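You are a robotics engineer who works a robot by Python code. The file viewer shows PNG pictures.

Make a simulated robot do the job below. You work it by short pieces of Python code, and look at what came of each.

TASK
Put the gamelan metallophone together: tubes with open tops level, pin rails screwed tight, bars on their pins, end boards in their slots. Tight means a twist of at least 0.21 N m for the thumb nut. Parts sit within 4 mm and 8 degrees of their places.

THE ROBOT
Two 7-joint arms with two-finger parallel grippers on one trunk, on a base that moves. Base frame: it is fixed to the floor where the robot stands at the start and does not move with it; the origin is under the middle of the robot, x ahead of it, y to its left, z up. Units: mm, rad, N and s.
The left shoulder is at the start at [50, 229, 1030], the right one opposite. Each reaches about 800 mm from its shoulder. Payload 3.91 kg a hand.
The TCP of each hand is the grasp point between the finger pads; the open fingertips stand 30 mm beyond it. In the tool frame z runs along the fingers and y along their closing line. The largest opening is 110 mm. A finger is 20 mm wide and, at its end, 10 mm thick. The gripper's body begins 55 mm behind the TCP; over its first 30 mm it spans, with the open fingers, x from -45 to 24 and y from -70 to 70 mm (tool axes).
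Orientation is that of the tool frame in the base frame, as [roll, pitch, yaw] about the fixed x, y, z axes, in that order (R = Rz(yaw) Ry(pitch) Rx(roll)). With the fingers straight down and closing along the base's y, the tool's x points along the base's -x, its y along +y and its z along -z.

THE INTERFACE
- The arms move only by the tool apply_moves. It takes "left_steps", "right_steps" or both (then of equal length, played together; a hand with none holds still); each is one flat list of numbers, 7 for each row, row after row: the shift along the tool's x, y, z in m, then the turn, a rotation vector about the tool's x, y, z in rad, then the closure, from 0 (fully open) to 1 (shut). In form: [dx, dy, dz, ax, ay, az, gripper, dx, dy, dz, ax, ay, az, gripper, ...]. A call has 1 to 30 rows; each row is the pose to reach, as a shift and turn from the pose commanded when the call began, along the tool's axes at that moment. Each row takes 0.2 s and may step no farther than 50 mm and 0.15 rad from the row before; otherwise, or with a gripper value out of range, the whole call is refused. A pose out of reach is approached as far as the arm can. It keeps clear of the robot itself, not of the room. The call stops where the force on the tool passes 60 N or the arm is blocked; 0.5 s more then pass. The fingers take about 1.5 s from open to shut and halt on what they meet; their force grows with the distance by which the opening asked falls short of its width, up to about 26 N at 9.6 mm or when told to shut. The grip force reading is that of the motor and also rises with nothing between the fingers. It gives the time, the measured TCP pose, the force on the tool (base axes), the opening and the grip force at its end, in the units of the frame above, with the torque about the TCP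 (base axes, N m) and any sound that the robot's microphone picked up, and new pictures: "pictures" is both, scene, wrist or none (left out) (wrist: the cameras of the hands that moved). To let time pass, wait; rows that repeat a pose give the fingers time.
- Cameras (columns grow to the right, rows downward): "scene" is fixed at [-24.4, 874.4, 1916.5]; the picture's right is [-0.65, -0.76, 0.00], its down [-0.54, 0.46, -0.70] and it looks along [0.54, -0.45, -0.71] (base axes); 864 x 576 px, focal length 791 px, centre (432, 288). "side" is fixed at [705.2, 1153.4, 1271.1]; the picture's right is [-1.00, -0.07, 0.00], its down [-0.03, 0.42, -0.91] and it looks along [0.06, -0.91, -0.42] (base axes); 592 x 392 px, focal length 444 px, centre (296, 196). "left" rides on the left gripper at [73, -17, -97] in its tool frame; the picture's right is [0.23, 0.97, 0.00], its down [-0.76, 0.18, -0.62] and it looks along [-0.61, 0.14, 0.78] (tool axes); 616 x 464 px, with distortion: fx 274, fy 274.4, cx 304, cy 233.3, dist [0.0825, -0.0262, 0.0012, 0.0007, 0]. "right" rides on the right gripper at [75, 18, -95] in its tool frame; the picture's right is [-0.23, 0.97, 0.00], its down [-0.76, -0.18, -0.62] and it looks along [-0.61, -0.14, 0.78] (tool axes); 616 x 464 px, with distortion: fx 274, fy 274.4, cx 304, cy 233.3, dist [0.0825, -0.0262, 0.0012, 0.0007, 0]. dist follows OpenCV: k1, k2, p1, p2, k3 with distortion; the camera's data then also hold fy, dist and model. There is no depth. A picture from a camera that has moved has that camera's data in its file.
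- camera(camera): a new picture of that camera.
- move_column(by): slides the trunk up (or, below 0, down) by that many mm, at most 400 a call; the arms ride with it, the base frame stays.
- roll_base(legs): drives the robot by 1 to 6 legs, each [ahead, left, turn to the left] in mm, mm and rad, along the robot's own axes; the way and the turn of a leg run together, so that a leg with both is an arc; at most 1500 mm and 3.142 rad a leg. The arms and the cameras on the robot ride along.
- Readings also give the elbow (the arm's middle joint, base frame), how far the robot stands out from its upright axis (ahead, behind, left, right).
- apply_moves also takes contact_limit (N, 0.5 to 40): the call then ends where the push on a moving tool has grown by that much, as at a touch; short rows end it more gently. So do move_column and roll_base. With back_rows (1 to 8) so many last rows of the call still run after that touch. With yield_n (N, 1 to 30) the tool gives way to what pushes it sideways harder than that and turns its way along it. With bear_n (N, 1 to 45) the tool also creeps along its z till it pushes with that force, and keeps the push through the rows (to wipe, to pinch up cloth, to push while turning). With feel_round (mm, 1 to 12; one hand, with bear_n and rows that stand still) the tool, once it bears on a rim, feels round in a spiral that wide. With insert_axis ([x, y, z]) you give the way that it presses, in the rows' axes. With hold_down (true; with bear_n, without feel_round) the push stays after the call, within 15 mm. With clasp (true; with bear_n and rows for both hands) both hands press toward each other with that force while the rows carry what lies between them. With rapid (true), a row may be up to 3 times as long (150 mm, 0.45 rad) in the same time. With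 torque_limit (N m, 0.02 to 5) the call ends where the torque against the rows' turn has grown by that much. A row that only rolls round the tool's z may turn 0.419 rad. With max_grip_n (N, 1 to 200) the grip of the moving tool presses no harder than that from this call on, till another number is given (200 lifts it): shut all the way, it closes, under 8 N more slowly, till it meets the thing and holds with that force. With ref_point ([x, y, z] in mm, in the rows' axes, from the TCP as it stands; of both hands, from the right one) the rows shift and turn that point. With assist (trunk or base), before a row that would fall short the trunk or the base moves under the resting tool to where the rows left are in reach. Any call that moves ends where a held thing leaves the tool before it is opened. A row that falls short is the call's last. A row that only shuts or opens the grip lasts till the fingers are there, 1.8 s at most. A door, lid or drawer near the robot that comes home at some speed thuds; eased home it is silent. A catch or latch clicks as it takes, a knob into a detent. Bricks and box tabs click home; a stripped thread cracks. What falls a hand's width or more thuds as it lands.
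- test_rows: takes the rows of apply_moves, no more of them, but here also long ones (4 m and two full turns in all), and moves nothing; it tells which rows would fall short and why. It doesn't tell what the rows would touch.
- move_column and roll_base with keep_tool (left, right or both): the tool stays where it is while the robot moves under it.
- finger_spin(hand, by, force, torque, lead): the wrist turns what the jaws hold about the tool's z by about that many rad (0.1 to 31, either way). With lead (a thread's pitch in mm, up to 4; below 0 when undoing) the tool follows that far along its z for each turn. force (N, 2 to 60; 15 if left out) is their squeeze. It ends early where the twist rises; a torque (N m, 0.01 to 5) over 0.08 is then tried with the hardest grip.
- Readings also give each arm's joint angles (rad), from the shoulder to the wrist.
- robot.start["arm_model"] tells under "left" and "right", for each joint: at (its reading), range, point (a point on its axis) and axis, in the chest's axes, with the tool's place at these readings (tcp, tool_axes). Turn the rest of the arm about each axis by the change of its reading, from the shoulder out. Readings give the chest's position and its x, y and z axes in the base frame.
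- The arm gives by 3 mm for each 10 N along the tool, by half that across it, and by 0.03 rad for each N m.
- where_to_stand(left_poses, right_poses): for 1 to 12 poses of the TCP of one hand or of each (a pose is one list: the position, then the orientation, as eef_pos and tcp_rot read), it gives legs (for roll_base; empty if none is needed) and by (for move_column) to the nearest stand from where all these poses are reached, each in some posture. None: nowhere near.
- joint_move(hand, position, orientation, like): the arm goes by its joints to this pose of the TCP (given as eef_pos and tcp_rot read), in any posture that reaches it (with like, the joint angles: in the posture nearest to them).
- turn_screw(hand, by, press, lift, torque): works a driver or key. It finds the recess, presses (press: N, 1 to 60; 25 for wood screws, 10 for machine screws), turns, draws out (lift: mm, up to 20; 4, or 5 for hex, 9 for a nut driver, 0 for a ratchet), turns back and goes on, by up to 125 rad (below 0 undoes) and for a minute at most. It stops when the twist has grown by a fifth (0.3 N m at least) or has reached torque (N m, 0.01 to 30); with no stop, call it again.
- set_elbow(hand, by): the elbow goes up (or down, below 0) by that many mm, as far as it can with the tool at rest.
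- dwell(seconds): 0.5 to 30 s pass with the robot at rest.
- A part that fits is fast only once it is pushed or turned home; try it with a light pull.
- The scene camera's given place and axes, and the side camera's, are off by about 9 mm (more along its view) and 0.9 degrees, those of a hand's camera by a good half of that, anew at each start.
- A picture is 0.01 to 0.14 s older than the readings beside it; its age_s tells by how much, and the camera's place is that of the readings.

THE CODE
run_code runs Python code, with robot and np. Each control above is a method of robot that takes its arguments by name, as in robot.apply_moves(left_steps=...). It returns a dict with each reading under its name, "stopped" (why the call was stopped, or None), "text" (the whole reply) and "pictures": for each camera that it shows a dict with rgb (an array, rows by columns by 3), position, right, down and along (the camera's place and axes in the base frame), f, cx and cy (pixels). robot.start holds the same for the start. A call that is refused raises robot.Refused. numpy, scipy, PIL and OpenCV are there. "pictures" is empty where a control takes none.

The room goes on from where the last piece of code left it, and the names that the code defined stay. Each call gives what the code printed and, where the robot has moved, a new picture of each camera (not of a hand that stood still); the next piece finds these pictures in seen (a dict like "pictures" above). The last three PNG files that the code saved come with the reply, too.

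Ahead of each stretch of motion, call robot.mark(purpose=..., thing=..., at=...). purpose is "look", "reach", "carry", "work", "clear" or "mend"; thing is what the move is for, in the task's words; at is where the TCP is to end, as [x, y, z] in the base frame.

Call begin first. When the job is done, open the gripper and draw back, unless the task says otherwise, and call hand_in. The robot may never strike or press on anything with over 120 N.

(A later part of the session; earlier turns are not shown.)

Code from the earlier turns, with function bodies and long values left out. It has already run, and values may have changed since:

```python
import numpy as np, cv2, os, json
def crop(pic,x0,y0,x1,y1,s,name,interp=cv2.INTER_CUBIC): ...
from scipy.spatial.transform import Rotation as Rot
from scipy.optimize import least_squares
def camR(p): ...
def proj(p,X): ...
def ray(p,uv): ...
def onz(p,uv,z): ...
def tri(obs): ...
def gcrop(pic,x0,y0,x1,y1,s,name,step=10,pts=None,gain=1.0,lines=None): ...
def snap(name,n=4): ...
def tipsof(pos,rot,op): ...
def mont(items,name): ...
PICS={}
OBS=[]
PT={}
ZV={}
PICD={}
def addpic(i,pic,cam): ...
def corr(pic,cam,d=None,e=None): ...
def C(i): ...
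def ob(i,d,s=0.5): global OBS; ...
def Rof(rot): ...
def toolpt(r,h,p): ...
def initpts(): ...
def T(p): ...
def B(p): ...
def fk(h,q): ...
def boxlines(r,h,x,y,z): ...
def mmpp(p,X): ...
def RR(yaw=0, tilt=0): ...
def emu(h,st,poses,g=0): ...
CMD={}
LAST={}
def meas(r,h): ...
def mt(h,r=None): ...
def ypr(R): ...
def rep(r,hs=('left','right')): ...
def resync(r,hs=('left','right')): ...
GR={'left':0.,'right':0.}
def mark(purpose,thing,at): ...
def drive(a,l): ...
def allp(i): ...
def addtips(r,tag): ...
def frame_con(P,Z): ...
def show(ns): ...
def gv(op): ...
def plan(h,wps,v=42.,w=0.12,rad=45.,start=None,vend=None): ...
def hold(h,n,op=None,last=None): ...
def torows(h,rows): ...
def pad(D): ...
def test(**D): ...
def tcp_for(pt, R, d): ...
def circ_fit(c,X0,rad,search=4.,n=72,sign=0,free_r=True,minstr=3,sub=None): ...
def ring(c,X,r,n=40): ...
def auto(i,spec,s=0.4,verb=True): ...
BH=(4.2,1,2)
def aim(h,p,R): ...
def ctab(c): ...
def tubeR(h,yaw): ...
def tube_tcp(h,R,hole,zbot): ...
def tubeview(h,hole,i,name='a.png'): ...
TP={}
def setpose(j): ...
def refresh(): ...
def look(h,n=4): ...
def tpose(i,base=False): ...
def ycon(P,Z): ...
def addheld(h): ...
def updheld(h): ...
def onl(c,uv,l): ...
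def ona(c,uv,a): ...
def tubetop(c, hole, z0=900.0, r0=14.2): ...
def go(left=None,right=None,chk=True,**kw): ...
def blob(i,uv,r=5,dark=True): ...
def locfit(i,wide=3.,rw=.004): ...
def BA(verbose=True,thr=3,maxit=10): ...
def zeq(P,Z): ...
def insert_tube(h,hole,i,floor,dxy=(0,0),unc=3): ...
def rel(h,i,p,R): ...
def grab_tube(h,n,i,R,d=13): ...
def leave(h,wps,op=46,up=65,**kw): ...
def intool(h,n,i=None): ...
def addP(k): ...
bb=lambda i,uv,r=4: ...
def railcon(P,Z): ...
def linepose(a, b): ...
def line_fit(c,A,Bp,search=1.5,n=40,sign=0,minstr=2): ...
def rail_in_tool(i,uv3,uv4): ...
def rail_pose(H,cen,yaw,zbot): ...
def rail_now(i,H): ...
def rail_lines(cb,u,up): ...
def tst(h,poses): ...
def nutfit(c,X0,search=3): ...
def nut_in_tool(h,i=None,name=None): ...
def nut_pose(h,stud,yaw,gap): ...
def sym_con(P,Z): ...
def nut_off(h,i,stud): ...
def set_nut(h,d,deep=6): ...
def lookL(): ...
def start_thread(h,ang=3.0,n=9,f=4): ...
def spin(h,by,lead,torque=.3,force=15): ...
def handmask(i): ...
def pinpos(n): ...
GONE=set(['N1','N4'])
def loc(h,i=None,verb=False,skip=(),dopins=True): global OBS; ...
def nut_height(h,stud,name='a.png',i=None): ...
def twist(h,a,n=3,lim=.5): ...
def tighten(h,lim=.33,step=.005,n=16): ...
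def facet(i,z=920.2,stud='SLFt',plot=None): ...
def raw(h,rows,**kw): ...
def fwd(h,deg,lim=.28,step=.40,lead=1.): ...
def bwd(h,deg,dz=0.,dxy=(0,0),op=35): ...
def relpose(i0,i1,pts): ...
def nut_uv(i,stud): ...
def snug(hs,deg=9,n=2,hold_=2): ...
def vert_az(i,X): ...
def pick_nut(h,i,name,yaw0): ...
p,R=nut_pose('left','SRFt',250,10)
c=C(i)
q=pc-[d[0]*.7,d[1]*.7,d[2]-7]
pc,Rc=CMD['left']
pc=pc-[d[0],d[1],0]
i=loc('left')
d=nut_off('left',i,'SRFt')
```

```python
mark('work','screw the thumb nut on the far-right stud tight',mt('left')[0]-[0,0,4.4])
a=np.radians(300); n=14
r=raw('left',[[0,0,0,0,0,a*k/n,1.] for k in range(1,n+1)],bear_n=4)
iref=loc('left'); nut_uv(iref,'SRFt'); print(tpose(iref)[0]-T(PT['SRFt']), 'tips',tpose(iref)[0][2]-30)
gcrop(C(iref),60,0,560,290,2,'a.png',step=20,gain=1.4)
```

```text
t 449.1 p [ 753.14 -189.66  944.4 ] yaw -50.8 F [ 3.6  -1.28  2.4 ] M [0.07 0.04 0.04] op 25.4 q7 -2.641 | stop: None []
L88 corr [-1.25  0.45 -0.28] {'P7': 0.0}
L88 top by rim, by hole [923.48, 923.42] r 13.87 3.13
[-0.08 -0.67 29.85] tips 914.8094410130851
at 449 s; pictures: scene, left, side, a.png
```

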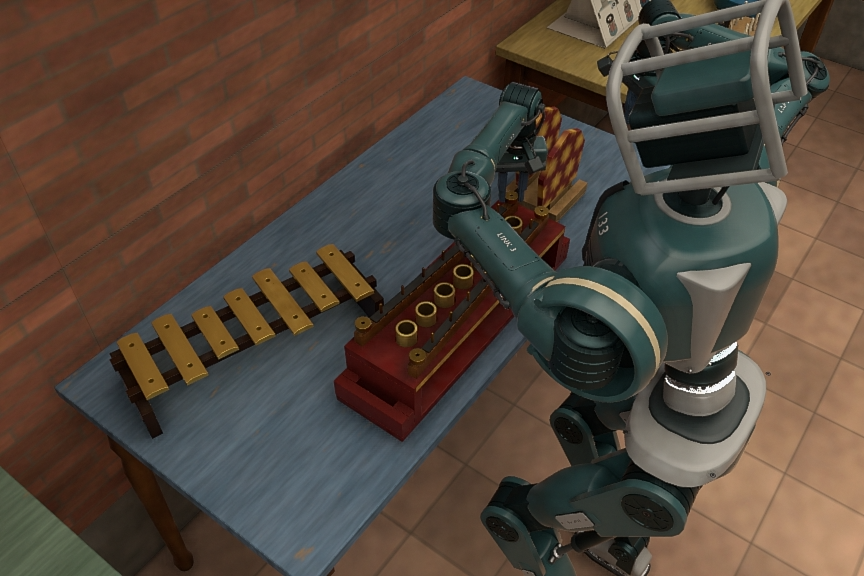

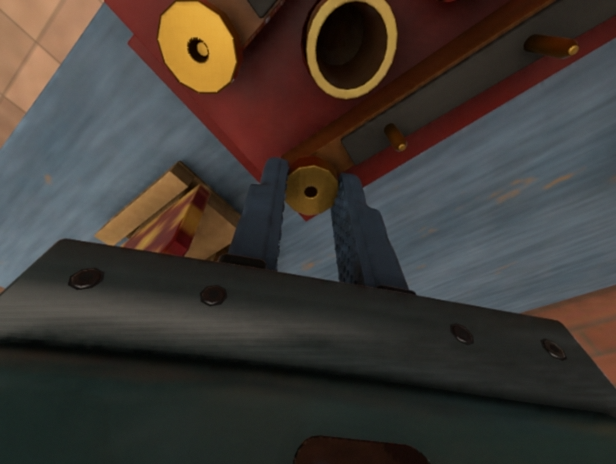

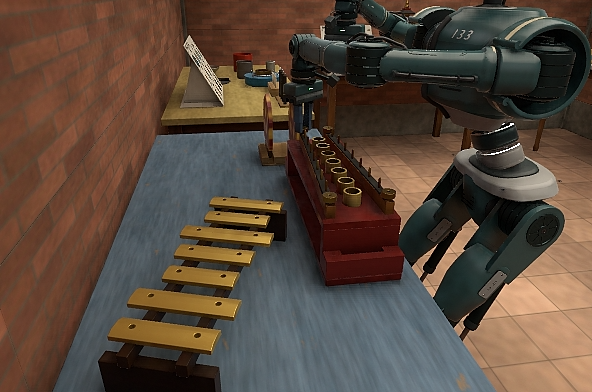

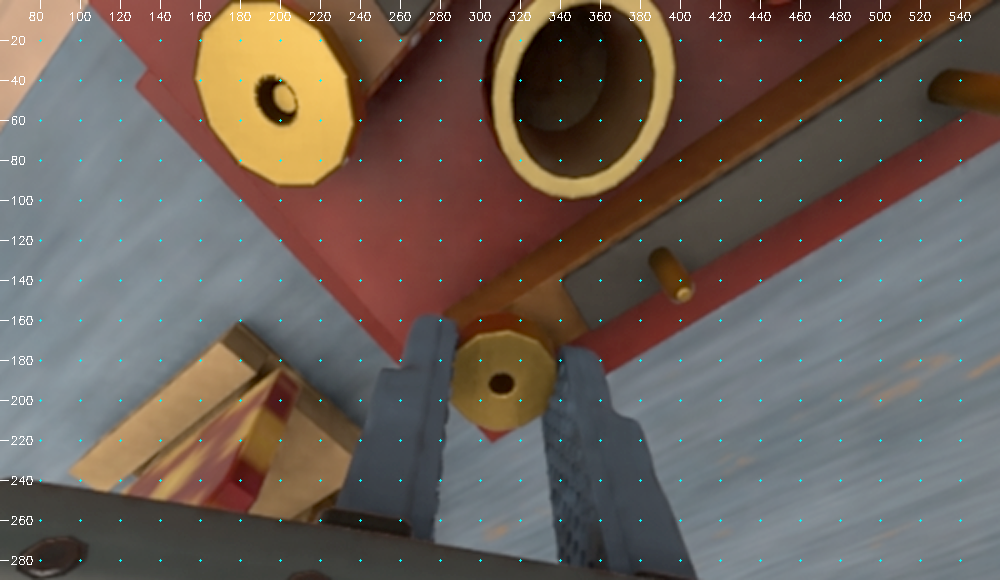

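```python
PTS_F=[(198,50,920.6),(215,90,920.6),(402,146,930),(573,48,930),(389,128,909),(530,45,909),(342,140,909),(346,93,905),(311,50,905),(392,40,905),(129,43,818.6),(180,162,770),(196,178,788)]
for k in range(3):
    r=bwd('left',300,dz=3.0 if k==0 else -0.8,dxy=(.3,0) if k==0 else (0,0))
    r=fwd('left',300)
    if r['stopped']: break
    i=look('left'); relpose(iref,i,PTS_F); nut_uv(i,'SRFt'); print('tips',tpose(i)[0][2]-30)
```

```text
t 453.6 p [ 752.74 -188.74  940.9 ] yaw -110.8 F [-0.26 -0.25 -0.1 ] M [0.03 0.01 0.02] op 26.6 q7 2.594 | stop: None []
t 456.8 p [ 752.48 -188.99  939.9 ] yaw -51.0 F [2.26 2.54 0.1 ] M [ 0.01 -0.02  0.  ] op 26.6 q7 -2.644 | stop: None []
L89 corr [-1.22 -0.58 -0.29] res [0.3 0.1 0.1 0.1 0.2 0.1 0.7 0.3 0.3 0.3 0.2 0.2 0.5]
L89 top by rim, by hole [922.53, 922.64] r 13.71 3.12
tips 909.7681964546647
t 460.7 p [ 751.74 -190.35  939.7 ] yaw -110.8 F [-0.97 -0.18  0.9 ] M [ 0.02  0.04 -0.01] op 26.7 q7 2.594 | stop: None []
t 463.9 p [ 751.55 -188.56  940.2 ] yaw -50.8 F [-0.26  1.5  -0.6 ] M [ 0.02 -0.05 -0.02] op 25.2 q7 -2.639 | stop: None []
L90 corr [-0.97 -0.47 -0.42] res [0.3 0.2 0.2 0.  0.2 0.2 0.5 0.3 0.1 0.2 0.2 0.1 0.2]
L90 top by rim, by hole [921.85, 921.97] r 13.65 3.1
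tips 909.6726264540673
t 468.1 p [ 752.77 -189.06  941.4 ] yaw -110.7 F [ 1.39 -0.64 -0.5 ] M [0.02 0.03 0.01] op 27.0 q7 2.594 | stop: None []
t 471.3 p [ 752.82 -189.69  940.7 ] yaw -50.9 F [ 3.88 -0.11 -0.4 ] M [-0.08 -0.04  0.01] op 27.0 q7 -2.646 | stop: None []
L91 corr [-1.37  0.31 -0.59] res [0.1 0.5 0.1 0.2 0.3 0.1 0.5 0.2 0.3 1.2 0.1 0.2 0.2]
L91 top by rim, by hole [921.11, 921.01] r 13.59 3.06
tips 909.9948208414462
at 471 s; pictures: scene, left, side
```

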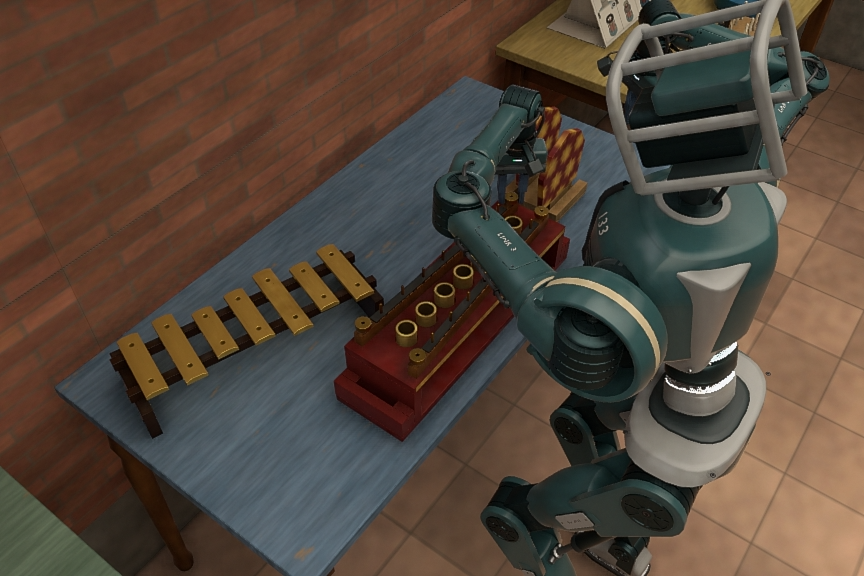

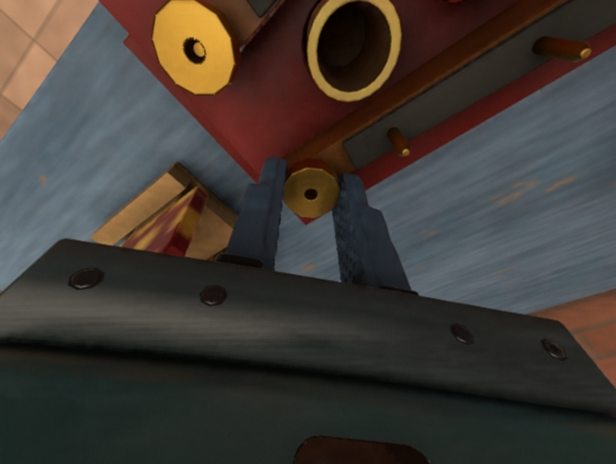

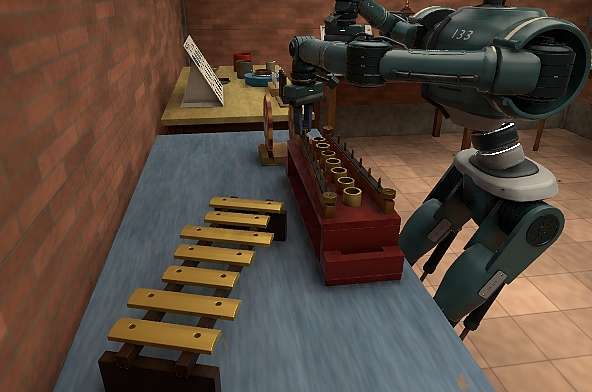

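```python
r=bwd('left',300,dz=-1.2)
r=fwd('left',300,lim=.28,step=.175)
i=look('left'); facet(i,920.4,'SRFt')
if r['stopped']:
    r=snug(['left']); i=loc('left'); facet(i,920.4,'SRFt'); nut_uv(i,'SRFt')
```

```text
t 475.3 p [ 752.16 -189.01  941.2 ] yaw -111.0 F [ 0.07 -0.12 -0.1 ] M [-0.01  0.05  0.03] op 27.1 q7 2.592 | stop: None []
t 482.0 p [ 753.05 -187.89  941.1 ] yaw -46.8 F [1.19 0.23 0.2 ] M [ 0.07 -0.01 -0.27] op 25.6 q7 -2.569 | stop: stopped in row 30 (left hand): the torque grew by the amount asked; the commanded pose is now the measured one []
L92 vertex azimuth [(20.6, 0.19), (21.2, 0.03)] yaw -46.8 op 25.6
left t 482.8 yaw -54.6 M [ 0.01 -0.01  0.4 ] F [ 0.1  -0.02 -0.1 ] op 25.7
[]
L93 corr [-1.23 -0.05 -0.22] {'P7': 0.0}
L93 vertex azimuth [(16.1, 0.21), (14.4, 0.12)] yaw -54.6 op 25.7
L93 top by rim, by hole [920.69, 920.59] r 13.52 3.07
at 483 s; pictures: scene, left, side
```

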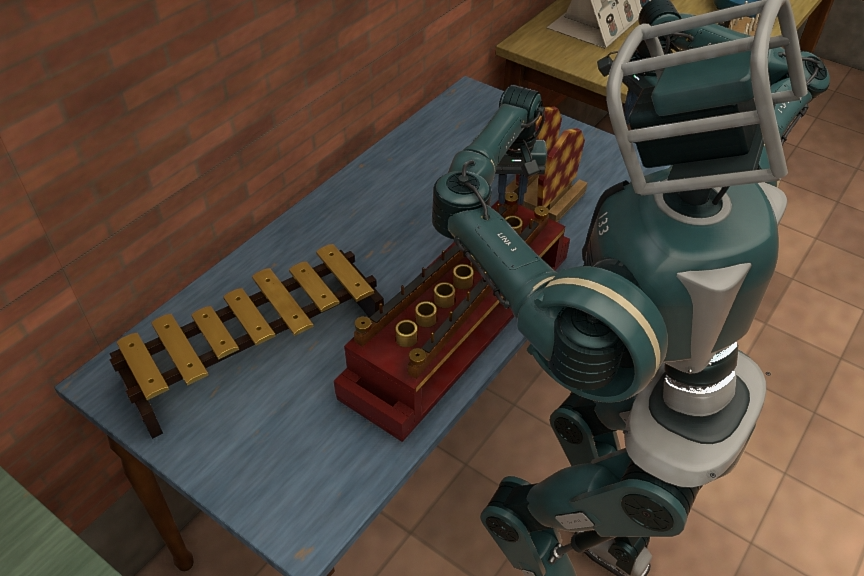

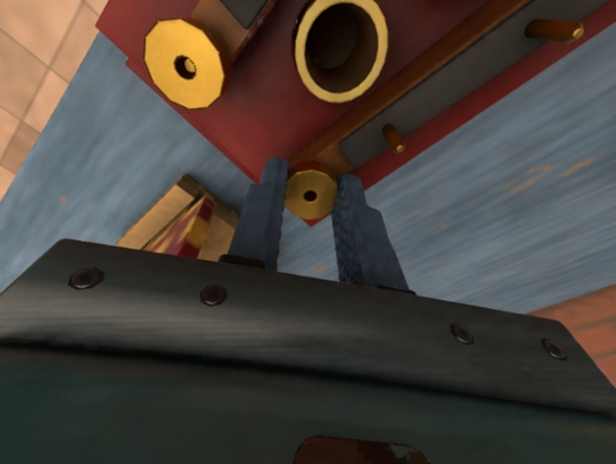

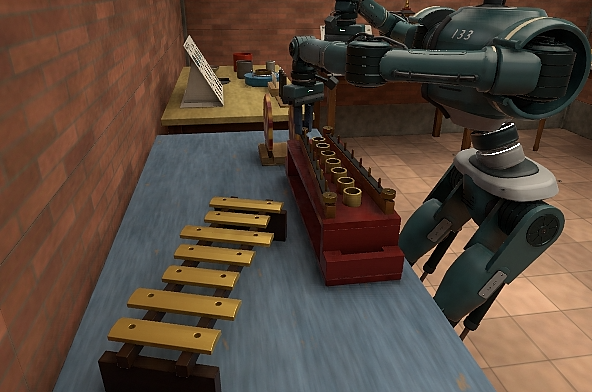

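```python
ORD=['B5','B2','B7','B1','B4','B6','B3']
BC={b:(T(PT[b+'f'])+T(PT[b+'n']))/2 for b in ORD}
for k,b in enumerate(ORD,1):
    v=T(PT[b+'f'])-T(PT[b+'n']); w=T(pinpos(f'F{k}'))-T(pinpos(f'Q{k}'))
    print(k,b,BC[b],'span',round(np.linalg.norm(v),1),'yaw',round(np.degrees(np.arctan2(v[1],v[0])),1),'| pins',(T(pinpos(f'F{k}'))+T(pinpos(f'Q{k}')))/2,round(np.linalg.norm(w),1),round(np.degrees(np.arctan2(w[1],w[0])),1))
ch=T(LAST['r']['chest position'])
for st in [(425,130),(425,150),(425,170)]:
    sh=np.array([st[0]-ch[0],st[1]-ch[1],0]); print('stand',st)
    pre=[(CMD['left'][0]+[0,0,60],CMD['left'][1]),((760,0,1000),RR(50)),((780,100,1000),RR(160))]
    print(' B1',end=' '); tst('left',pre+[(BC['B1']-sh+[0,0,90],RR(160.7)),(BC['B1']-sh+[0,0,16],RR(160.7))])
    print(' p7',end=' '); tst('left',pre+[(np.array([718,-144,985])-sh,RR(180)),(np.array([718,-144,932])-sh,RR(180))])
```

```text
1 B5 [970.14 239.33 860.74] span 109.6 yaw -19.2 | pins [719.01 191.29 930.72] 109.0 -0.1
2 B2 [1035.63  426.02  860.76] span 104.1 yaw -19.4 | pins [718.78 135.42 930.72] 103.2 -0.1
3 B7 [926.49 114.83 860.73] span 97.7 yaw -19.3 | pins [718.55  79.54 930.74] 97.4 -0.1
4 B1 [1057.37  488.16  860.76] span 91.6 yaw -19.4 | pins [718.33  23.69 930.72] 91.5 -0.1
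5 B4 [991.96 301.52 860.73] span 86.1 yaw -19.3 | pins [718.08 -32.2  930.74] 85.7 -0.1
6 B6 [948.34 177.18 860.71] span 79.8 yaw -19.3 | pins [717.86 -88.07 930.76] 79.8 -0.1
7 B3 [1013.84  363.73  860.73] span 74.1 yaw -19.2 | pins [ 717.61 -143.94  930.74] 74.0 -0.1
stand (425, 130)
 B1 test 5 left hand would fall short: row 3, 4, 5 (row 3: joint 7 at its end (1 is at the shoulder); short by 53.0 mm and 2.286 rad; another posture of the arm reaches the last pose; with assist the robot looks for a place from which the rows are in reach)
 p7 test 5 left hand would fall short: row 3, 4, 5 (row 3: joint 7 at its end (1 is at the shoulder); short by 53.0 mm and 2.286 rad; no clear posture reaches the last pose from here; it does with the base -71.0 mm ahead and -71.0 to the left; it does with the tool turned by [-0.506, -0.122, 0.0] rad about the base axes; with assist the robot looks for a place from which the rows are in reach)
stand (425, 150)
 B1 test 5 left hand would fall short: row 3, 4, 5 (row 3: joint 7 at its end (1 is at the shoulder); short by 53.0 mm and 2.286 rad; another posture of the arm reaches the last pose; with assist the robot looks for a place from which the rows are in reach)
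 p7 test 5 left hand would fall short: row 3, 4, 5 (row 3: joint 7 at its end (1 is at the shoulder); short by 53.0 mm and 2.286 rad; no clear posture reaches the last pose from here; it does with the base 0.0 mm ahead and -100.0 to the left; it does with the tool turned by [-0.506, -0.122, 0.0] rad about the base axes; with assist the robot looks for a place from which the rows are in reach)
stand (425, 170)
 B1 test 5 left hand would fall short: row 3, 4, 5 (row 3: joint 7 at its end (1 is at the shoulder); short by 53.0 mm and 2.286 rad; another posture of the arm reaches the last pose; with assist the robot looks for a place from which the rows are in reach)
 p7 test 5 left hand would fall short: row 3, 4, 5 (row 3: joint 7 at its end (1 is at the shoulder); short by 53.0 mm and 2.286 rad; no clear posture reaches the last pose from here; it does with the base -141.0 mm ahead and -141.0 to the left; with assist the robot looks for a place from which the rows are in reach)
at 483 s; pictures: scene, side
```

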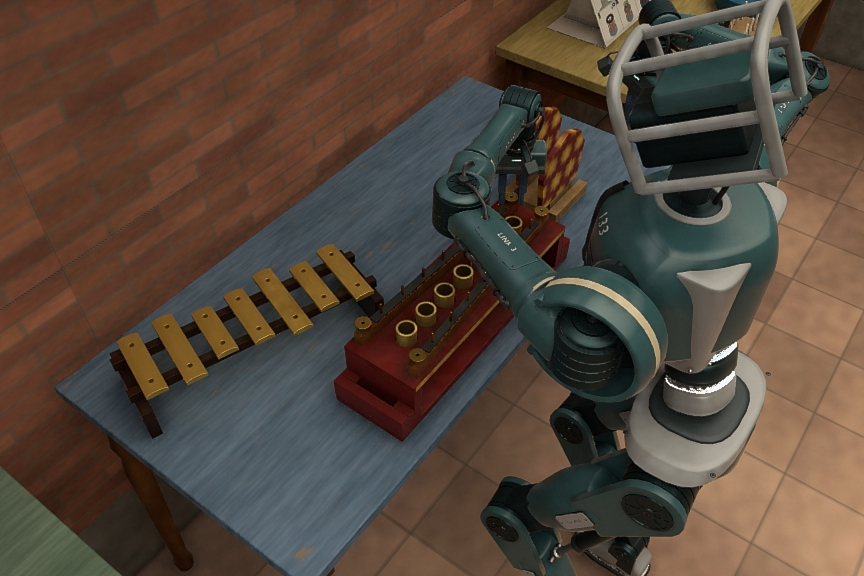

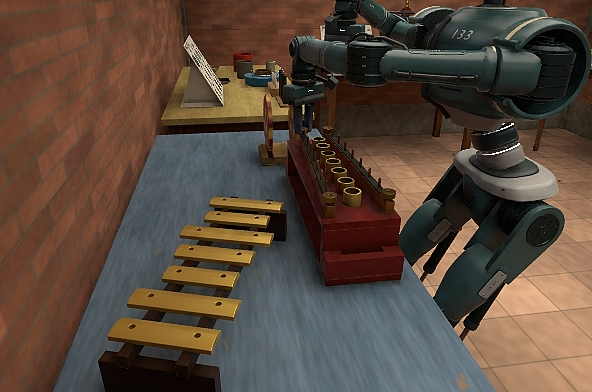

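```python
def torows(h,rows):
    p0,R0_=CMD[h]; out=[]; pv=np.zeros(3)
    for p,R,g in rows:
        v=Rot.from_matrix(R0_.T@R).as_rotvec(); n=np.linalg.norm(v)
        if n>1e-6:
            v=min((v+k*2*np.pi*v/n for k in(-1,0,1)),key=lambda x:np.linalg.norm(x-pv))
        pv=v; out+=list(R0_.T@(p-p0)/1000)+list(v)+[g]
    return [float(x) for x in out]
PC={k:(T(pinpos(f'F{k}'))+T(pinpos(f'Q{k}')))/2 for k in range(1,8)}
def ok(h,poses):
    t=robot.test_rows(**{h+'_steps':torows(h,[(np.array(p,float),R,GR[h]) for p,R in poses])})['text']; return 'ok' if t.startswith('every') else t[t.find('row'):][:110]
pre=[(CMD['left'][0]+[0,0,60],CMD['left'][1]),((760,0,1000),RR(50)),((780,100,1000),RR(160))]
for st in [(425,130),(425,60),(400,30),(380,0)]:
    sh=np.array([st[0]-ch[0],st[1]-ch[1],0]); print('stand',st)
    for b in ('B1','B2','B3','B4'): print(' ',b,ok('left',pre+[(BC[b]-sh+[0,0,90],RR(160.7)),(BC[b]-sh+[0,0,16],RR(160.7))]))
    for k in (4,5,6,7): print(' ',k,ok('left',pre+[(PC[k]-sh+[0,0,50],RR(180)),(PC[k]-sh,RR(180))]))
```

```text
stand (425, 130)
  B1 ok
  B2 ok
  B3 ok
  B4 ok
  4 ok
  5 ok
  6 row 4, 5 (row 4: joint 2 at its end (1 is at the shoulder); short by 7.0 mm and 0.0 rad; no clear posture reac
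  7 row 4, 5 (row 4: joint 2 at its end (1 is at the shoulder); short by 66.0 mm and 0.052 rad; no clear posture r
stand (425, 60)
  B1 row 4, 5 (row 4: the arm is stretched; short by 10.0 mm and 0.0 rad; no clear posture reaches the last pose fr
  B2 ok
  B3 ok
  B4 ok
  4 ok
  5 ok
  6 ok
  7 ok
stand (400, 30)
  B1 row 4, 5 (row 4: the arm is stretched; short by 53.0 mm and 0.0 rad; no clear posture reaches the last pose fr
  B2 row 5 (row 5: the arm is stretched; short by 49.0 mm and 0.0 rad; the last pose is in reach with the trunk mov
  B3 ok
  B4 ok
  4 ok
  5 ok
  6 ok
  7 ok
stand (380, 0)
  B1 row 4, 5 (row 4: the arm is stretched; short by 91.0 mm and 0.0 rad; no clear posture reaches the last pose fr
  B2 row 4, 5 (row 4: the arm is stretched; short by 37.0 mm and 0.0 rad; no clear posture reaches the last pose fr
  B3 ok
  B4 ok
  4 ok
  5 ok
  6 ok
  7 ok
at 483 s; pictures: scene, side
```

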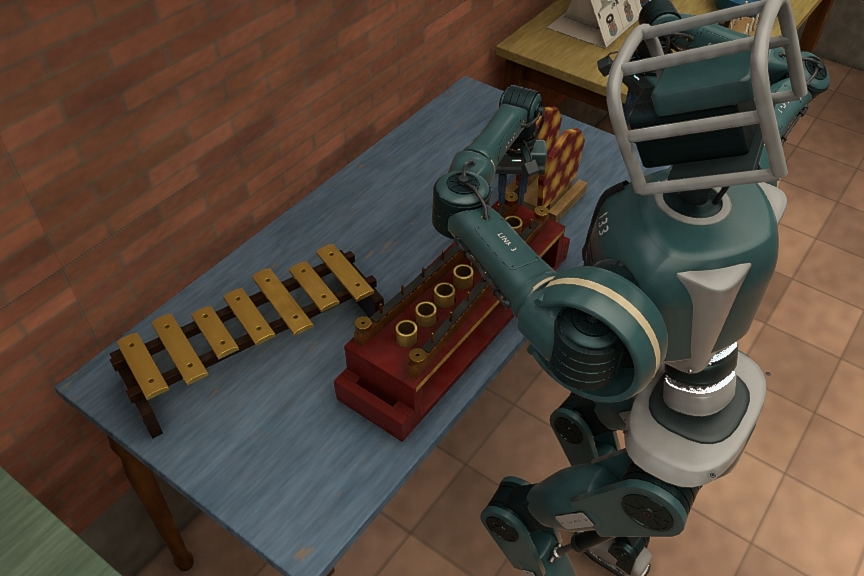

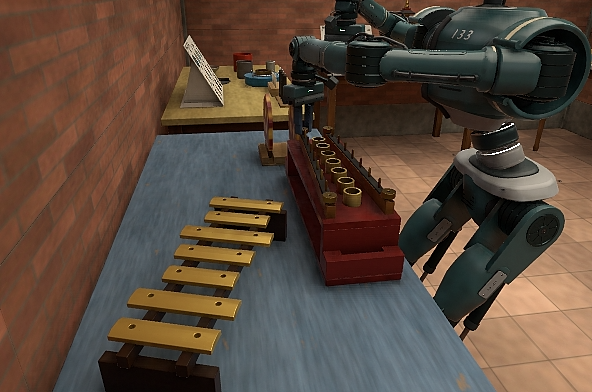

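```python
stA=(415,40); ch=T(LAST['r']['chest position']); sh=np.array([stA[0]-ch[0],stA[1]-ch[1],0])
hov=BC['B3']+[0,0,68]
mark('reach','shortest bar',hov)
L=leave('left',[((830,70,1005),RR(60),48),(hov-sh,RR(160.7),52)],op=38,up=55,w=.14)
Rr=plan('right',[((570,-440,1065),RR(-105),40)],v=20)
r=go(left=L,right=Rr)
r=drive(*stA)
i=look('left'); c=C(i)
ls=auto(i,{f'B{k}{s}':BH for k in (2,3,4) for s in 'fn'}); gcrop(c,0,0,616,300,2,'a.png',gain=1.2,step=0,lines=ls)
```

```text
test 33 every row is in reach
t 490.6 stopped None chest [ 344.66   -0.18 1136.5 ] {}
  left [945.23 320.61 929.  ] ypr [160.04   0.11  -0.03]  err [ 2.29 -1.84  0.27][ 0.07  0.1  -0.66] F [ 0.19 -0.05 -0.5 ] M [-0.03 -0.01 -0.02] op 51.7 gf 0.1 
     q [1.573, 0.63, -1.648, 0.955, -1.527, 1.511, -0.028] elb [ 654.08  397.73 1135.5 ]
  right [ 568.53 -438.47 1065.2 ] ypr [-105.65   -0.06    0.03]  err [-1.47  1.53  0.2 ][ 0.05 -0.05 -0.65] F [-0.37  0.6  -0.2 ] M [0.   0.01 0.  ] op 40.3 gf 0.0 
     q [1.571, 1.939, -1.108, 2.257, -1.264, 1.922, -0.92] elb [ 299.61 -526.38 1146.7 ]
  TEXT ["left joints allow a turn about the tool's z of: [2.967, -2.967]", "right joints allow a turn about the tool's z of: [4.014, -2.094]"]
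leg [70.49 39.91] 0.0
t 491.9 stopped None chest [ 414.4    39.35 1138.  ] {}
  left [1015.96  360.83  927.1 ] ypr [159.93   0.06   0.03]  err [0. 0. 0.][0. 0. 0.] F [-0.29  0.07  0.  ] M [ 0.    0.02 -0.01] op 51.7 gf 0.0 
     q [1.573, 0.63, -1.648, 0.958, -1.527, 1.51, -0.028] elb [ 727.15  434.82 1136.8 ]
  right [ 639.08 -400.27 1065.8 ] ypr [-105.77   -0.06    0.03]  err [0. 0. 0.][0. 0. 0.] F [-0.06  1.04 -1.2 ] M [0.   0.01 0.03] op 40.3 gf 0.1 
     q [1.569, 1.939, -1.108, 2.257, -1.262, 1.922, -0.92] elb [ 370.59 -487.25 1148.3 ]
  L94 B2f [0.58 0.19] r 4.70 n 64
  L94 B2n [ 2.   -0.29] r 4.44 n 50
  L94 B3f [0.97 0.82] r 4.59 n 71
  L94 B3n [1.95 0.59] r 4.48 n 71
  L94 B4f [1.34 1.4 ] r 4.64 n 66
  L94 B4n failed 27
at 492 s; pictures: scene, right, left, side, a.png
```

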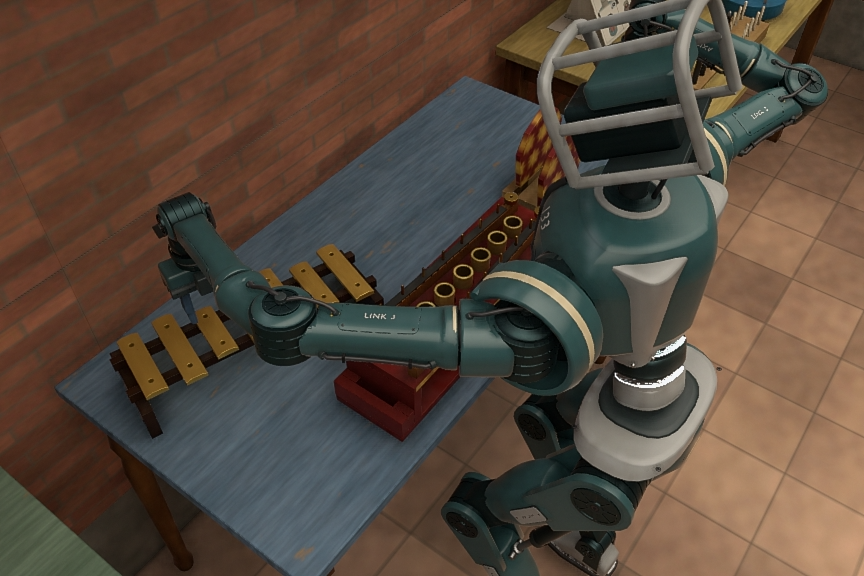

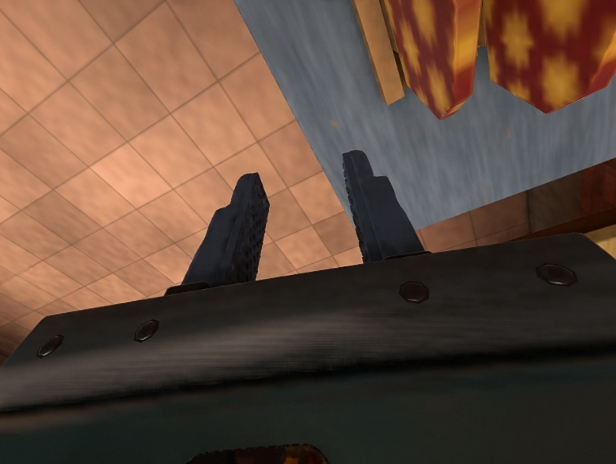

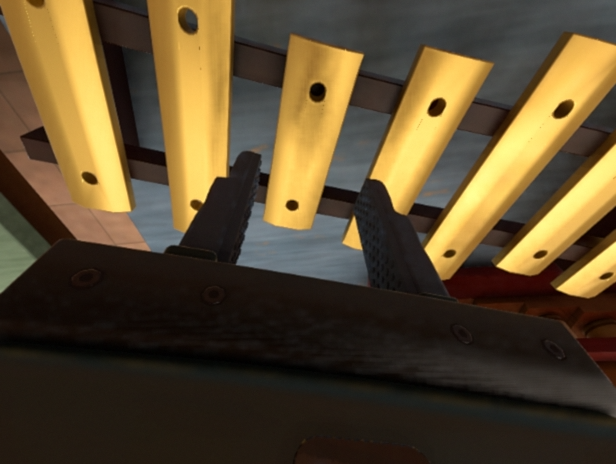

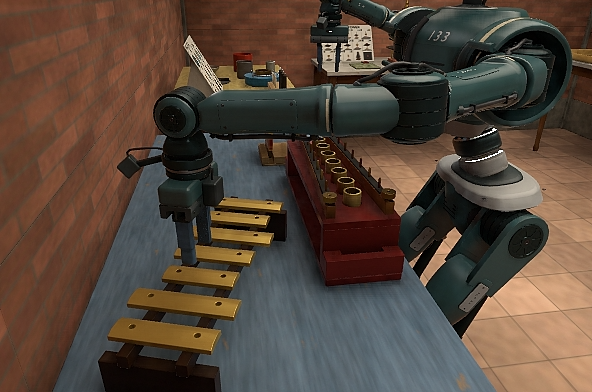

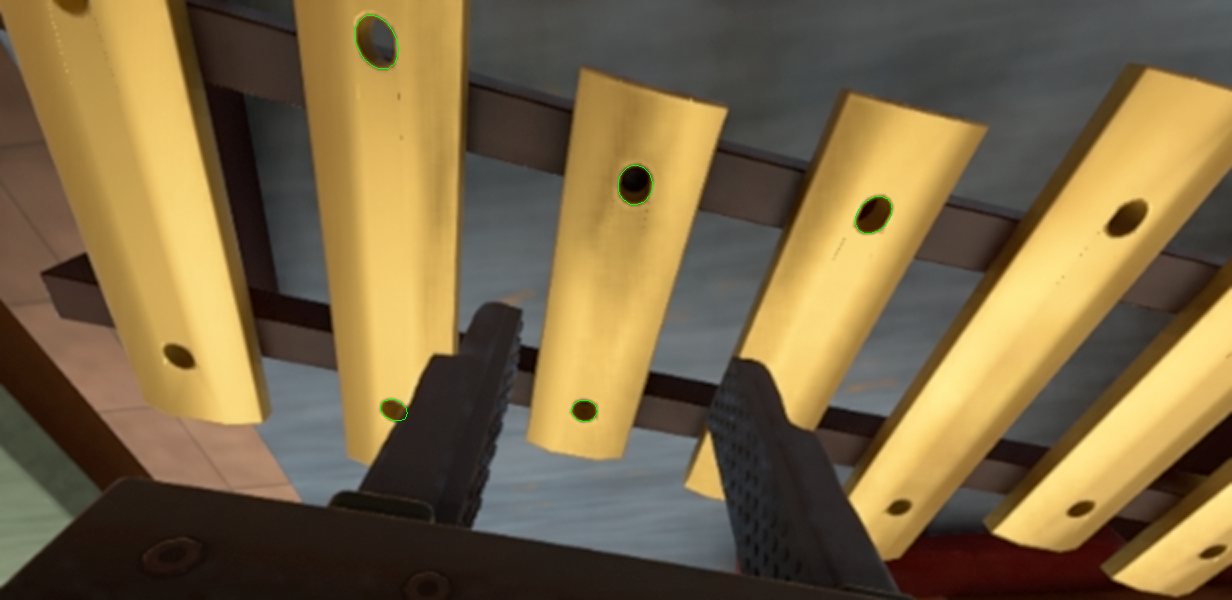

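```python
def locb(h='left',i=None,verb=True):
    global OBS
    i=i or look(h); m=handmask(i); PICD[i]=np.zeros(6)
    for ps in range(2):
        OBS=[o for o in OBS if o[0]!=i]; c=C(i)
        for n in [f'B{k}{s}' for k in range(1,8) for s in 'fn']:
            if n[:2] in GONE: continue
            uv=proj(c,ring3(PT[n],6.)); 
            if (PT[n]-c['position'])@c['along']<40 or uv.min()<1 or uv[:,0].max()>614 or uv[:,1].max()>462 or m[uv[:,1].astype(int),uv[:,0].astype(int)].any(): continue
            v=PT[n]-c['position']
            if ray(c,proj(c,PT[n]))[0]@v/np.linalg.norm(v)<.9999: continue
            f=circ_fit(c,PT[n],4.5,sign=1,search=3 if ps==0 else 1.5)
            if f and f['n']>=55 and abs(f['r']-4.5)<.4: ob(i,{n:f['uv']},.4)
        oo=[o for o in OBS if o[0]==i]
        if not oo: print('no landmarks'); return i
        pic=PICS[i][0]; X=np.array([PT[o[1]] for o in oo]); U=np.array([o[2] for o in oo])
        f=lambda d:np.r_[((proj(corr(pic,h,e=d),X)-U)/.5).ravel(),d[:3]/1.5,d[3:]/.002]
        PICD[i]=least_squares(f,np.zeros(6),loss='soft_l1',f_scale=1.5,x_scale=[1,1,1,.003,.003,.003]).x
    E=proj(C(i),X)-U
    print(i,'corr',tpose(i)[0]-T(TP[i][0]),{o[1]:round(float(np.linalg.norm(e)),1) for o,e in zip(oo,E)}); return i
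def ring3(X,r,n=12): a=np.linspace(0,2*np.pi,n,endpoint=False); return X+r*np.c_[np.cos(a),np.sin(a),0*a]
i=locb('left',i); c=C(i)
def barlines(b,w,zs):
    u=T(PT[b+'f'])-T(PT[b+'n']); u/=np.linalg.norm(u); v=np.array([-u[1],u[0],0]); return [proj(c,np.array([B(BC[b]+u*s+v*ww+[0,0,z]) for s in np.linspace(-30,60,12)])) for ww in w for z in zs]
mont([(c,470,20,616,150,5,dict(step=0,lines=barlines('B5',[19],[-2,-10]))),(c,140,0,250,130,5,dict(step=0,lines=barlines('B2',[-19,19],[-2,-10])))],'a.png')
mont([(c,270,20,380,130,6,dict(step=0)),(c,250,170,340,250,8,dict(step=0))],'b.png')
```

```text
L94 corr [-0.73 -0.74  1.55] {'B1n': 0.2, 'B2f': 0.4, 'B3f': 0.3, 'B3n': 0.3, 'B4f': 0.2, 'B5f': 0.5, 'B5n': 0.3, 'B6n': 0.1}
at 492 s; pictures: a.png, b.png
```

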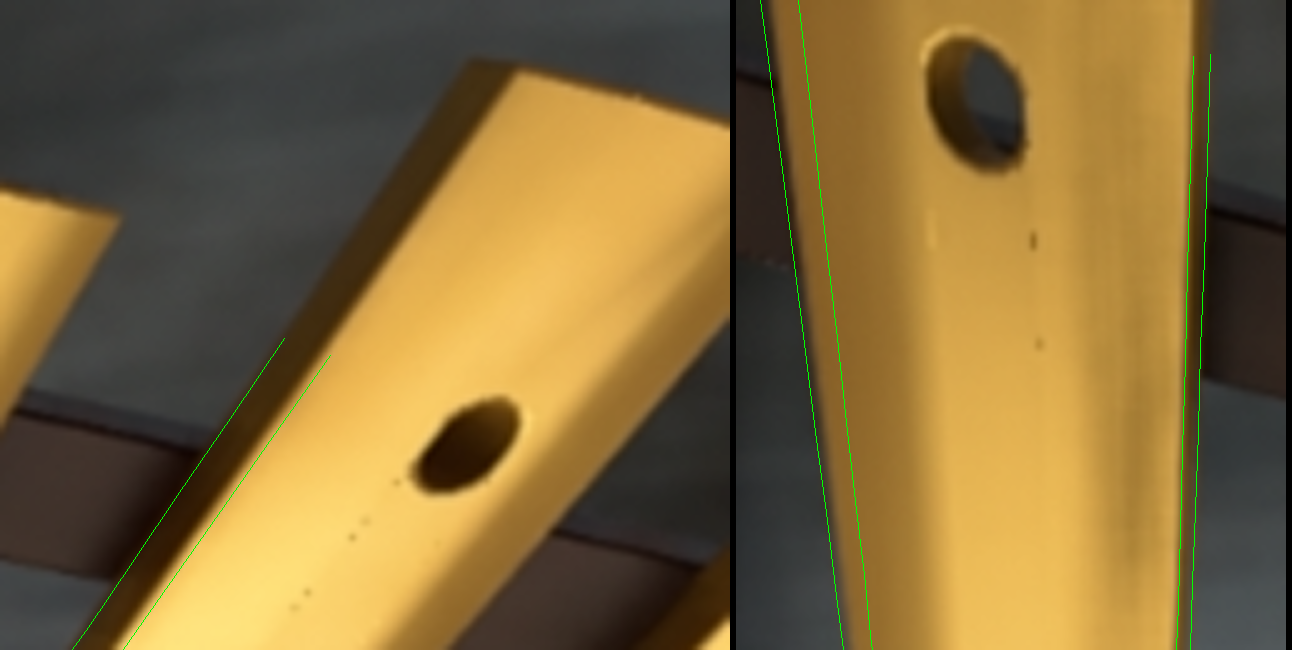

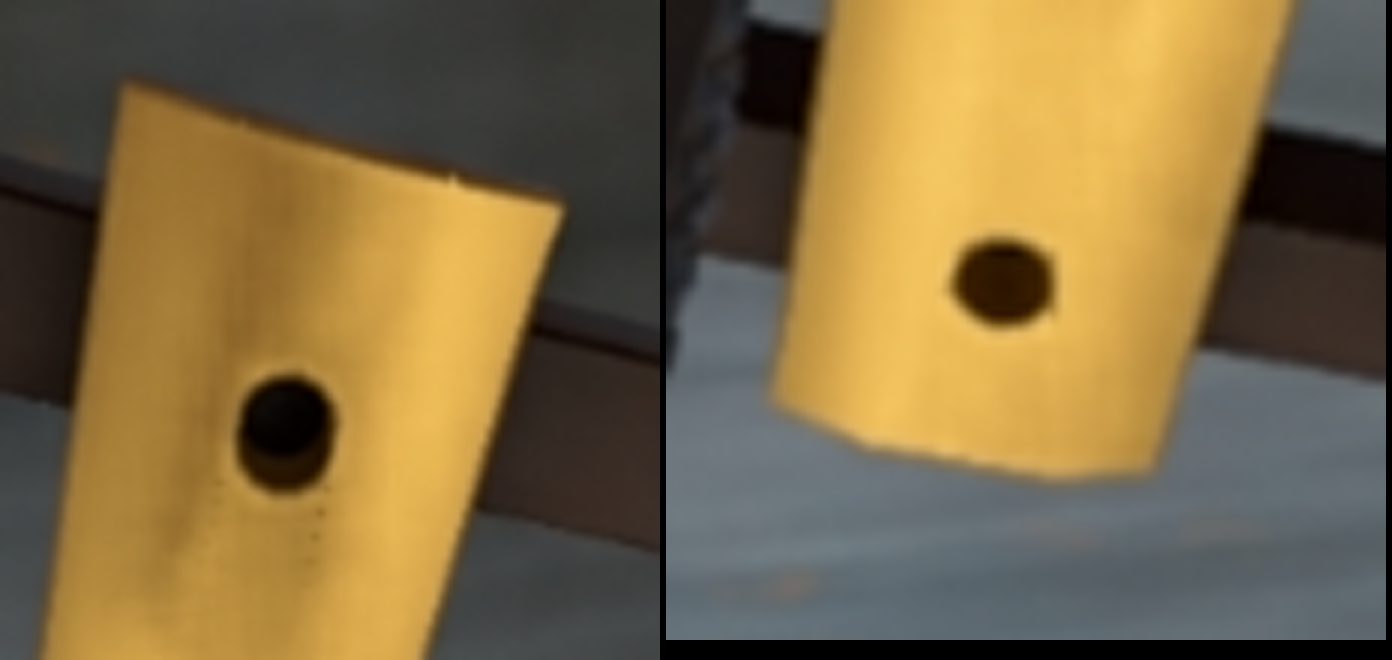

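```python
BS={b:np.linalg.norm(PT[b+'f']-PT[b+'n']) for b in ORD}; BARH={}
def pick_bar(b,i,h='left',dz=18.5):
    v=T(PT[b+'f'])-T(PT[b+'n']); p,R=rel(h,i,BC[b]+[0,0,dz],RR(180+np.degrees(np.arctan2(v[1],v[0]))))
    mark('reach','bar',p); pc=CMD[h][0]
    rows=plan(h,[(np.r_[p[:2],pc[2]+(p[2]-pc[2])*.45],R,50),(p,R,48)],v=20,rad=10); rows+=hold(h,1,48,rows[-1]); rows+=hold(h,1,0,rows[-1]); go(**{h:rows}); GONE.add(b)
def bar_in_tool(b,h='left',i=None,zt=None,name='a.png'):
    """far hole (and near one, if seen) and long edges -> the bar's pose in the tool"""
    i=i or look(h); c=C(i); p,R=tpose(i); zt=zt or BARH[b]['z']; m=handmask(i); ls=[]; Hs=[]
    for sg in (1,-1):
        X0=B(p+R@np.array([sg*BS[b]/2,0,zt])); uv=proj(c,ring3(X0,6.))
        if m[uv[:,1].astype(int),uv[:,0].astype(int)].any(): continue
        f=circ_fit(c,X0,4.5,sign=1,search=3)
        if f and f['n']>45: ls.append(ring(c,f['X'],f['r'])); Hs.append(R.T@(T(f['X'])-p)); print('  hole',sg,Hs[-1],'r',round(f['r'],2),f['n'])
    hf=Hs[0]; yaw=np.arctan2(hf[1],hf[0]) if len(Hs)<2 else np.arctan2(*(Hs[0]-Hs[1])[1::-1])
    BARH[b]=dict(z=zt,f=hf,Hs=Hs,img=i); print('  centre x',round(hf[0]-BS[b]/2,2),'yaw',round(np.degrees(yaw),2))
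    if name: gcrop(c,200,20,440,300,3,name,step=0,lines=ls)
    return i
pick_bar('B3',i)
i=locb('left'); zt=tpose(i)[0][2]-ZV['bar']; print('grip depth',zt); bar_in_tool('B3',i=i,zt=zt)
```

```text
test 7 every row is in reach
t 494.2 stopped None chest [ 414.4    39.35 1138.  ] {}
  left [1014.32  364.31  878.4 ] ypr [160.61   0.06  -0.03]  err [ 0.34 -0.89  1.42][ 0.13  0.02 -0.29] F [-1.16 -0.13  0.7 ] M [ 0.01 -0.02  0.  ] op 37.8 gf 25.9 
     q [1.485, 0.625, -1.658, 0.934, -1.546, 1.421, -0.031] elb [ 726.7  433.8 1114.5]
  TEXT ["left joints allow a turn about the tool's z of: [2.967, -2.967]"]
L95 corr [-0.73  0.11  0.04] {'B1n': 0.0, 'B4f': 0.1, 'B6n': 0.2}
grip depth 18.334635287389688
  hole 1 [36.35  0.12 18.34] r 4.7 72
  hole -1 [-37.4    0.06  18.33] r 4.57 72
  centre x -0.69 yaw 0.04
at 494 s; pictures: scene, left, side, a.png
```

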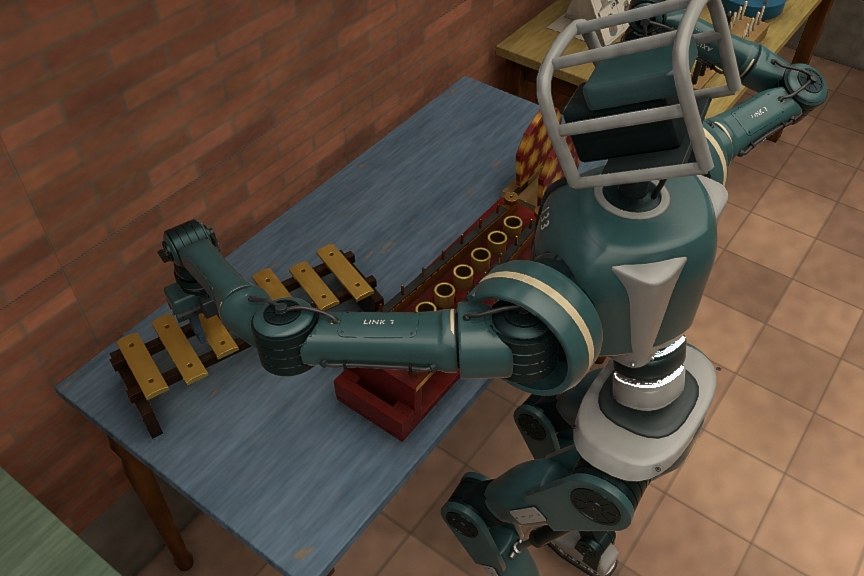

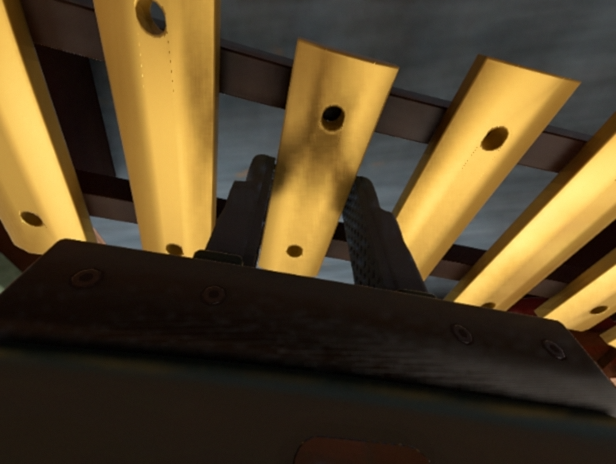

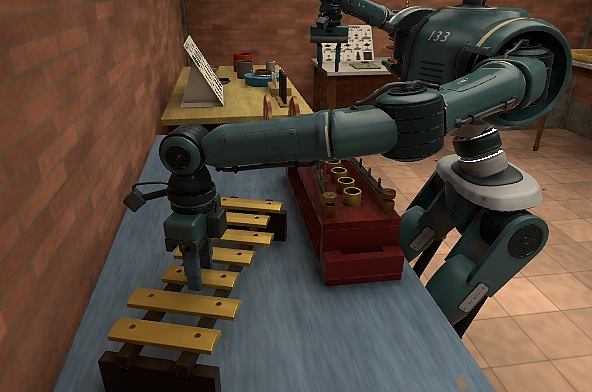

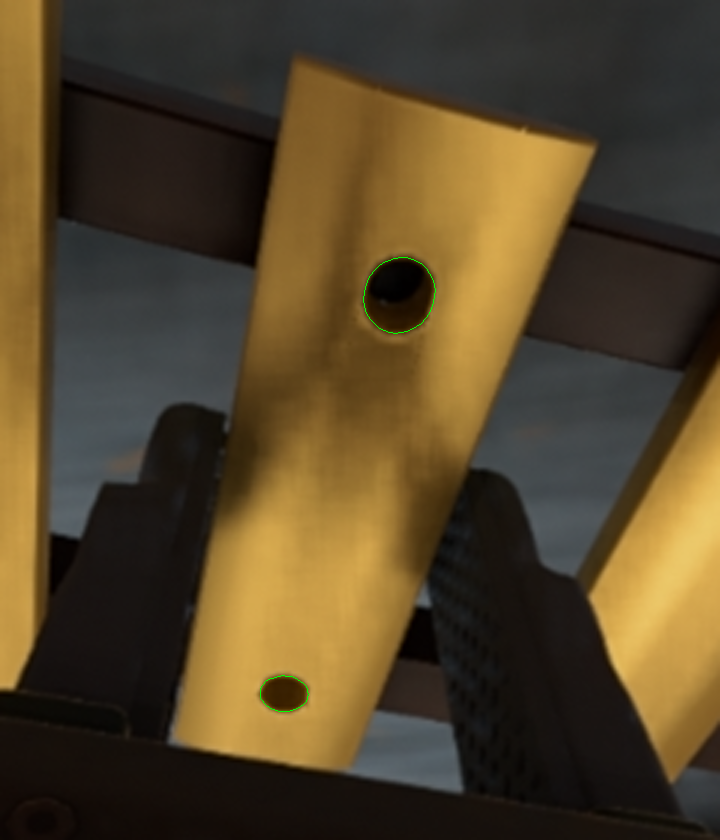

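```python
PLACED=set(); NUTS={s:np.r_[PT[s+'t'][:2],920.6] for s in('SLF','SLN','SRF','SRN')}
PIN0={f'{s}{k}':pinpos(f'{s}{k}').copy() for s in 'FQ' for k in range(1,8)}
def locm(h='left',i=None,b=None,verb=True):
    i=i or look(h); m=handmask(i); PICD[i]=np.zeros(6); im=PICS[i][0]['rgb'].astype(float)
    def vis(X,mg=2):
        c=C(i); v=X-c['position']
        if v@c['along']<40 or ray(c,proj(c,X))[0]@v/np.linalg.norm(v)<.9999: return False
        u,w=proj(c,X)[0]
        if not(mg<u<615-mg and mg<w<463-mg) or m[int(w)-mg:int(w)+mg+1,int(u)-mg:int(u)+mg+1].any(): return False
        o=T(c['position']); d=T(v)
        if b:
            p,R=tpose(i); ot=R.T@(o-p); dt=R.T@d
            for z in(BARH[b]['z'],BARH[b]['z']+10):
                q=ot+dt*(z-ot[2])/dt[2]
                if abs(q[1])<21 and abs(q[0])<BS[b]/.552/2+2: return False
        for k in PLACED:
            for z in(909,919):
                q=o+d*(z-o[2])/d[2]
                if abs(q[1]-PC[k][1])<22 and abs(q[0]-718)<105 and (X[2]<z or X[2]>925): return False
        return True
    for ps in range(2):
        c=C(i); O=[]
        for n,X,rad,sg in [(f'P{k}',PT[f'P{k}'],14.2,1) for k in range(1,8)]+[(n,X,13.3,0) for n,X in NUTS.items()]:
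            f=circ_fit(c,X,rad,sign=sg,search=3.5 if ps==0 else 2,sub=lambda u:vis(X+B(u)*rad,1))
            if f and f['n']>=36 and abs(f['r']-rad)<.5: O.append((n,X,f['uv'],.4 if f['n']>55 else .7))
        for n,X in PIN0.items():
            if not vis(X,6): continue
            uv=proj(c,X)[0]; k=1/mmpp(c,X); w=int(max(3,(2.5 if ps==0 else 1.5)*k)); u0,v0=int(round(uv[0])),int(round(uv[1]))
            G=cv2.GaussianBlur(im[...,0]+im[...,1]-im[...,2],(0,0),max(.8,.5*k))[max(v0-w,0):v0+w+1,max(u0-w,0):u0+w+1]
            a,e=np.unravel_index(G.argmax(),G.shape)
            if G.max()<1.35*np.median(G) or a in(0,G.shape[0]-1) or e in(0,G.shape[1]-1): continue
            O.append((n,X,np.array(bb(i,(max(u0-w,0)+e,max(v0-w,0)+a),int(max(3,2.0*k)))),.7))
        if not O: print('no landmarks'); return i
        X=np.array([o[1] for o in O]); U=np.array([o[2] for o in O]); s=np.array([o[3] for o in O])[:,None]; pic=PICS[i][0]
        f=lambda d:np.r_[((proj(corr(pic,h,e=d),X)-U)/s).ravel(),d[:3]/1.3,d[3:]/.002]
        PICD[i]=least_squares(f,np.zeros(6),loss='soft_l1',f_scale=1.5,x_scale=[1,1,1,.003,.003,.003]).x
    E=proj(C(i),X)-U
    print(i,'corr',tpose(i)[0]-T(TP[i][0]),{o[0]:round(float(np.linalg.norm(e)),1) for o,e in zip(O,E)}); return i
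def bar_pose(b,k,zb):
    w=T(PIN0[f'F{k}']-PIN0[f'Q{k}']); R=RR(180+np.degrees(np.arctan2(w[1],w[0]))); cen=BARH[b]['f']-[BS[b]/2,0,0]
    return np.r_[PC[k][:2],zb+10]-R@cen,R
def carry_bar(b,k,h='left',zb=938):
    p,R=bar_pose(b,k,zb); p0,R0_=CMD[h]; mark('carry','bar onto its pins',p-[0,0,zb-909])
    d=p-p0; d[2]=0; u=d/np.linalg.norm(d); s=min(.55*np.linalg.norm(d),(p0[0]-900)/abs(u[0]))
    w1=p0+[0,0,58]; w2=np.r_[(p0+u*max(s,40))[:2],998]; w3=np.r_[(p-u*14)[:2],996]
    return go(**{h:plan(h,[(w1,None,None),(w2,None,None),(w3,R,None),(p,R,None)],rad=[30,45,28],v=40)})
def bar_off(b,k,h='left'):
    i=locm(h,None,b); bar_in_tool(b,h,i,name=None); p,R=tpose(i); pt,Rt=bar_pose(b,k,909); d=p-pt
    print('  off',d,'rot',np.degrees(Rot.from_matrix(R@Rt.T).as_rotvec())); c=C(i)
    gcrop(c,130,0,500,300,3,'a.png',step=0,pts=proj(c,np.array(list(PIN0.values())+list(NUTS.values())+[PT[f'P{j}'] for j in range(1,8)]))); return i,d
r=carry_bar('B3',7); i,d=bar_off('B3',7)
```

```text
test 19 every row is in reach
t 498.6 stopped None chest [ 414.5    39.32 1138.3 ] {}
  left [ 719.02 -144.97  967.1 ] ypr [179.75   0.23  -0.03]  err [ 0.71 -1.15  0.76][ 0.03  0.23 -0.18] F [-0.05  0.22 -4.5 ] M [-0.04 -0.    0.  ] op 37.8 gf 25.5 
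     q [1.707, -0.316, -1.62, 1.436, -1.426, 1.497, 1.737] elb [ 751.19  153.87 1176.5 ]
  TEXT ["left joints allow a turn about the tool's z of: [4.712, -1.222]"]
L96 corr [-0.66  1.31 -0.1 ] {'P5': 0.1, 'P6': 0.3, 'SRF': 0.1, 'F6': 0.3, 'Q5': 0.3}
  hole 1 [36.43 -0.   18.34] r 4.67 72
  hole -1 [-37.37   0.04  18.34] r 4.39 72
  centre x -0.61 yaw -0.03
  off [ 0.32  0.24 29.12] rot [ 0.1   0.19 -0.23]
at 499 s; pictures: scene, left, side, a.png
```

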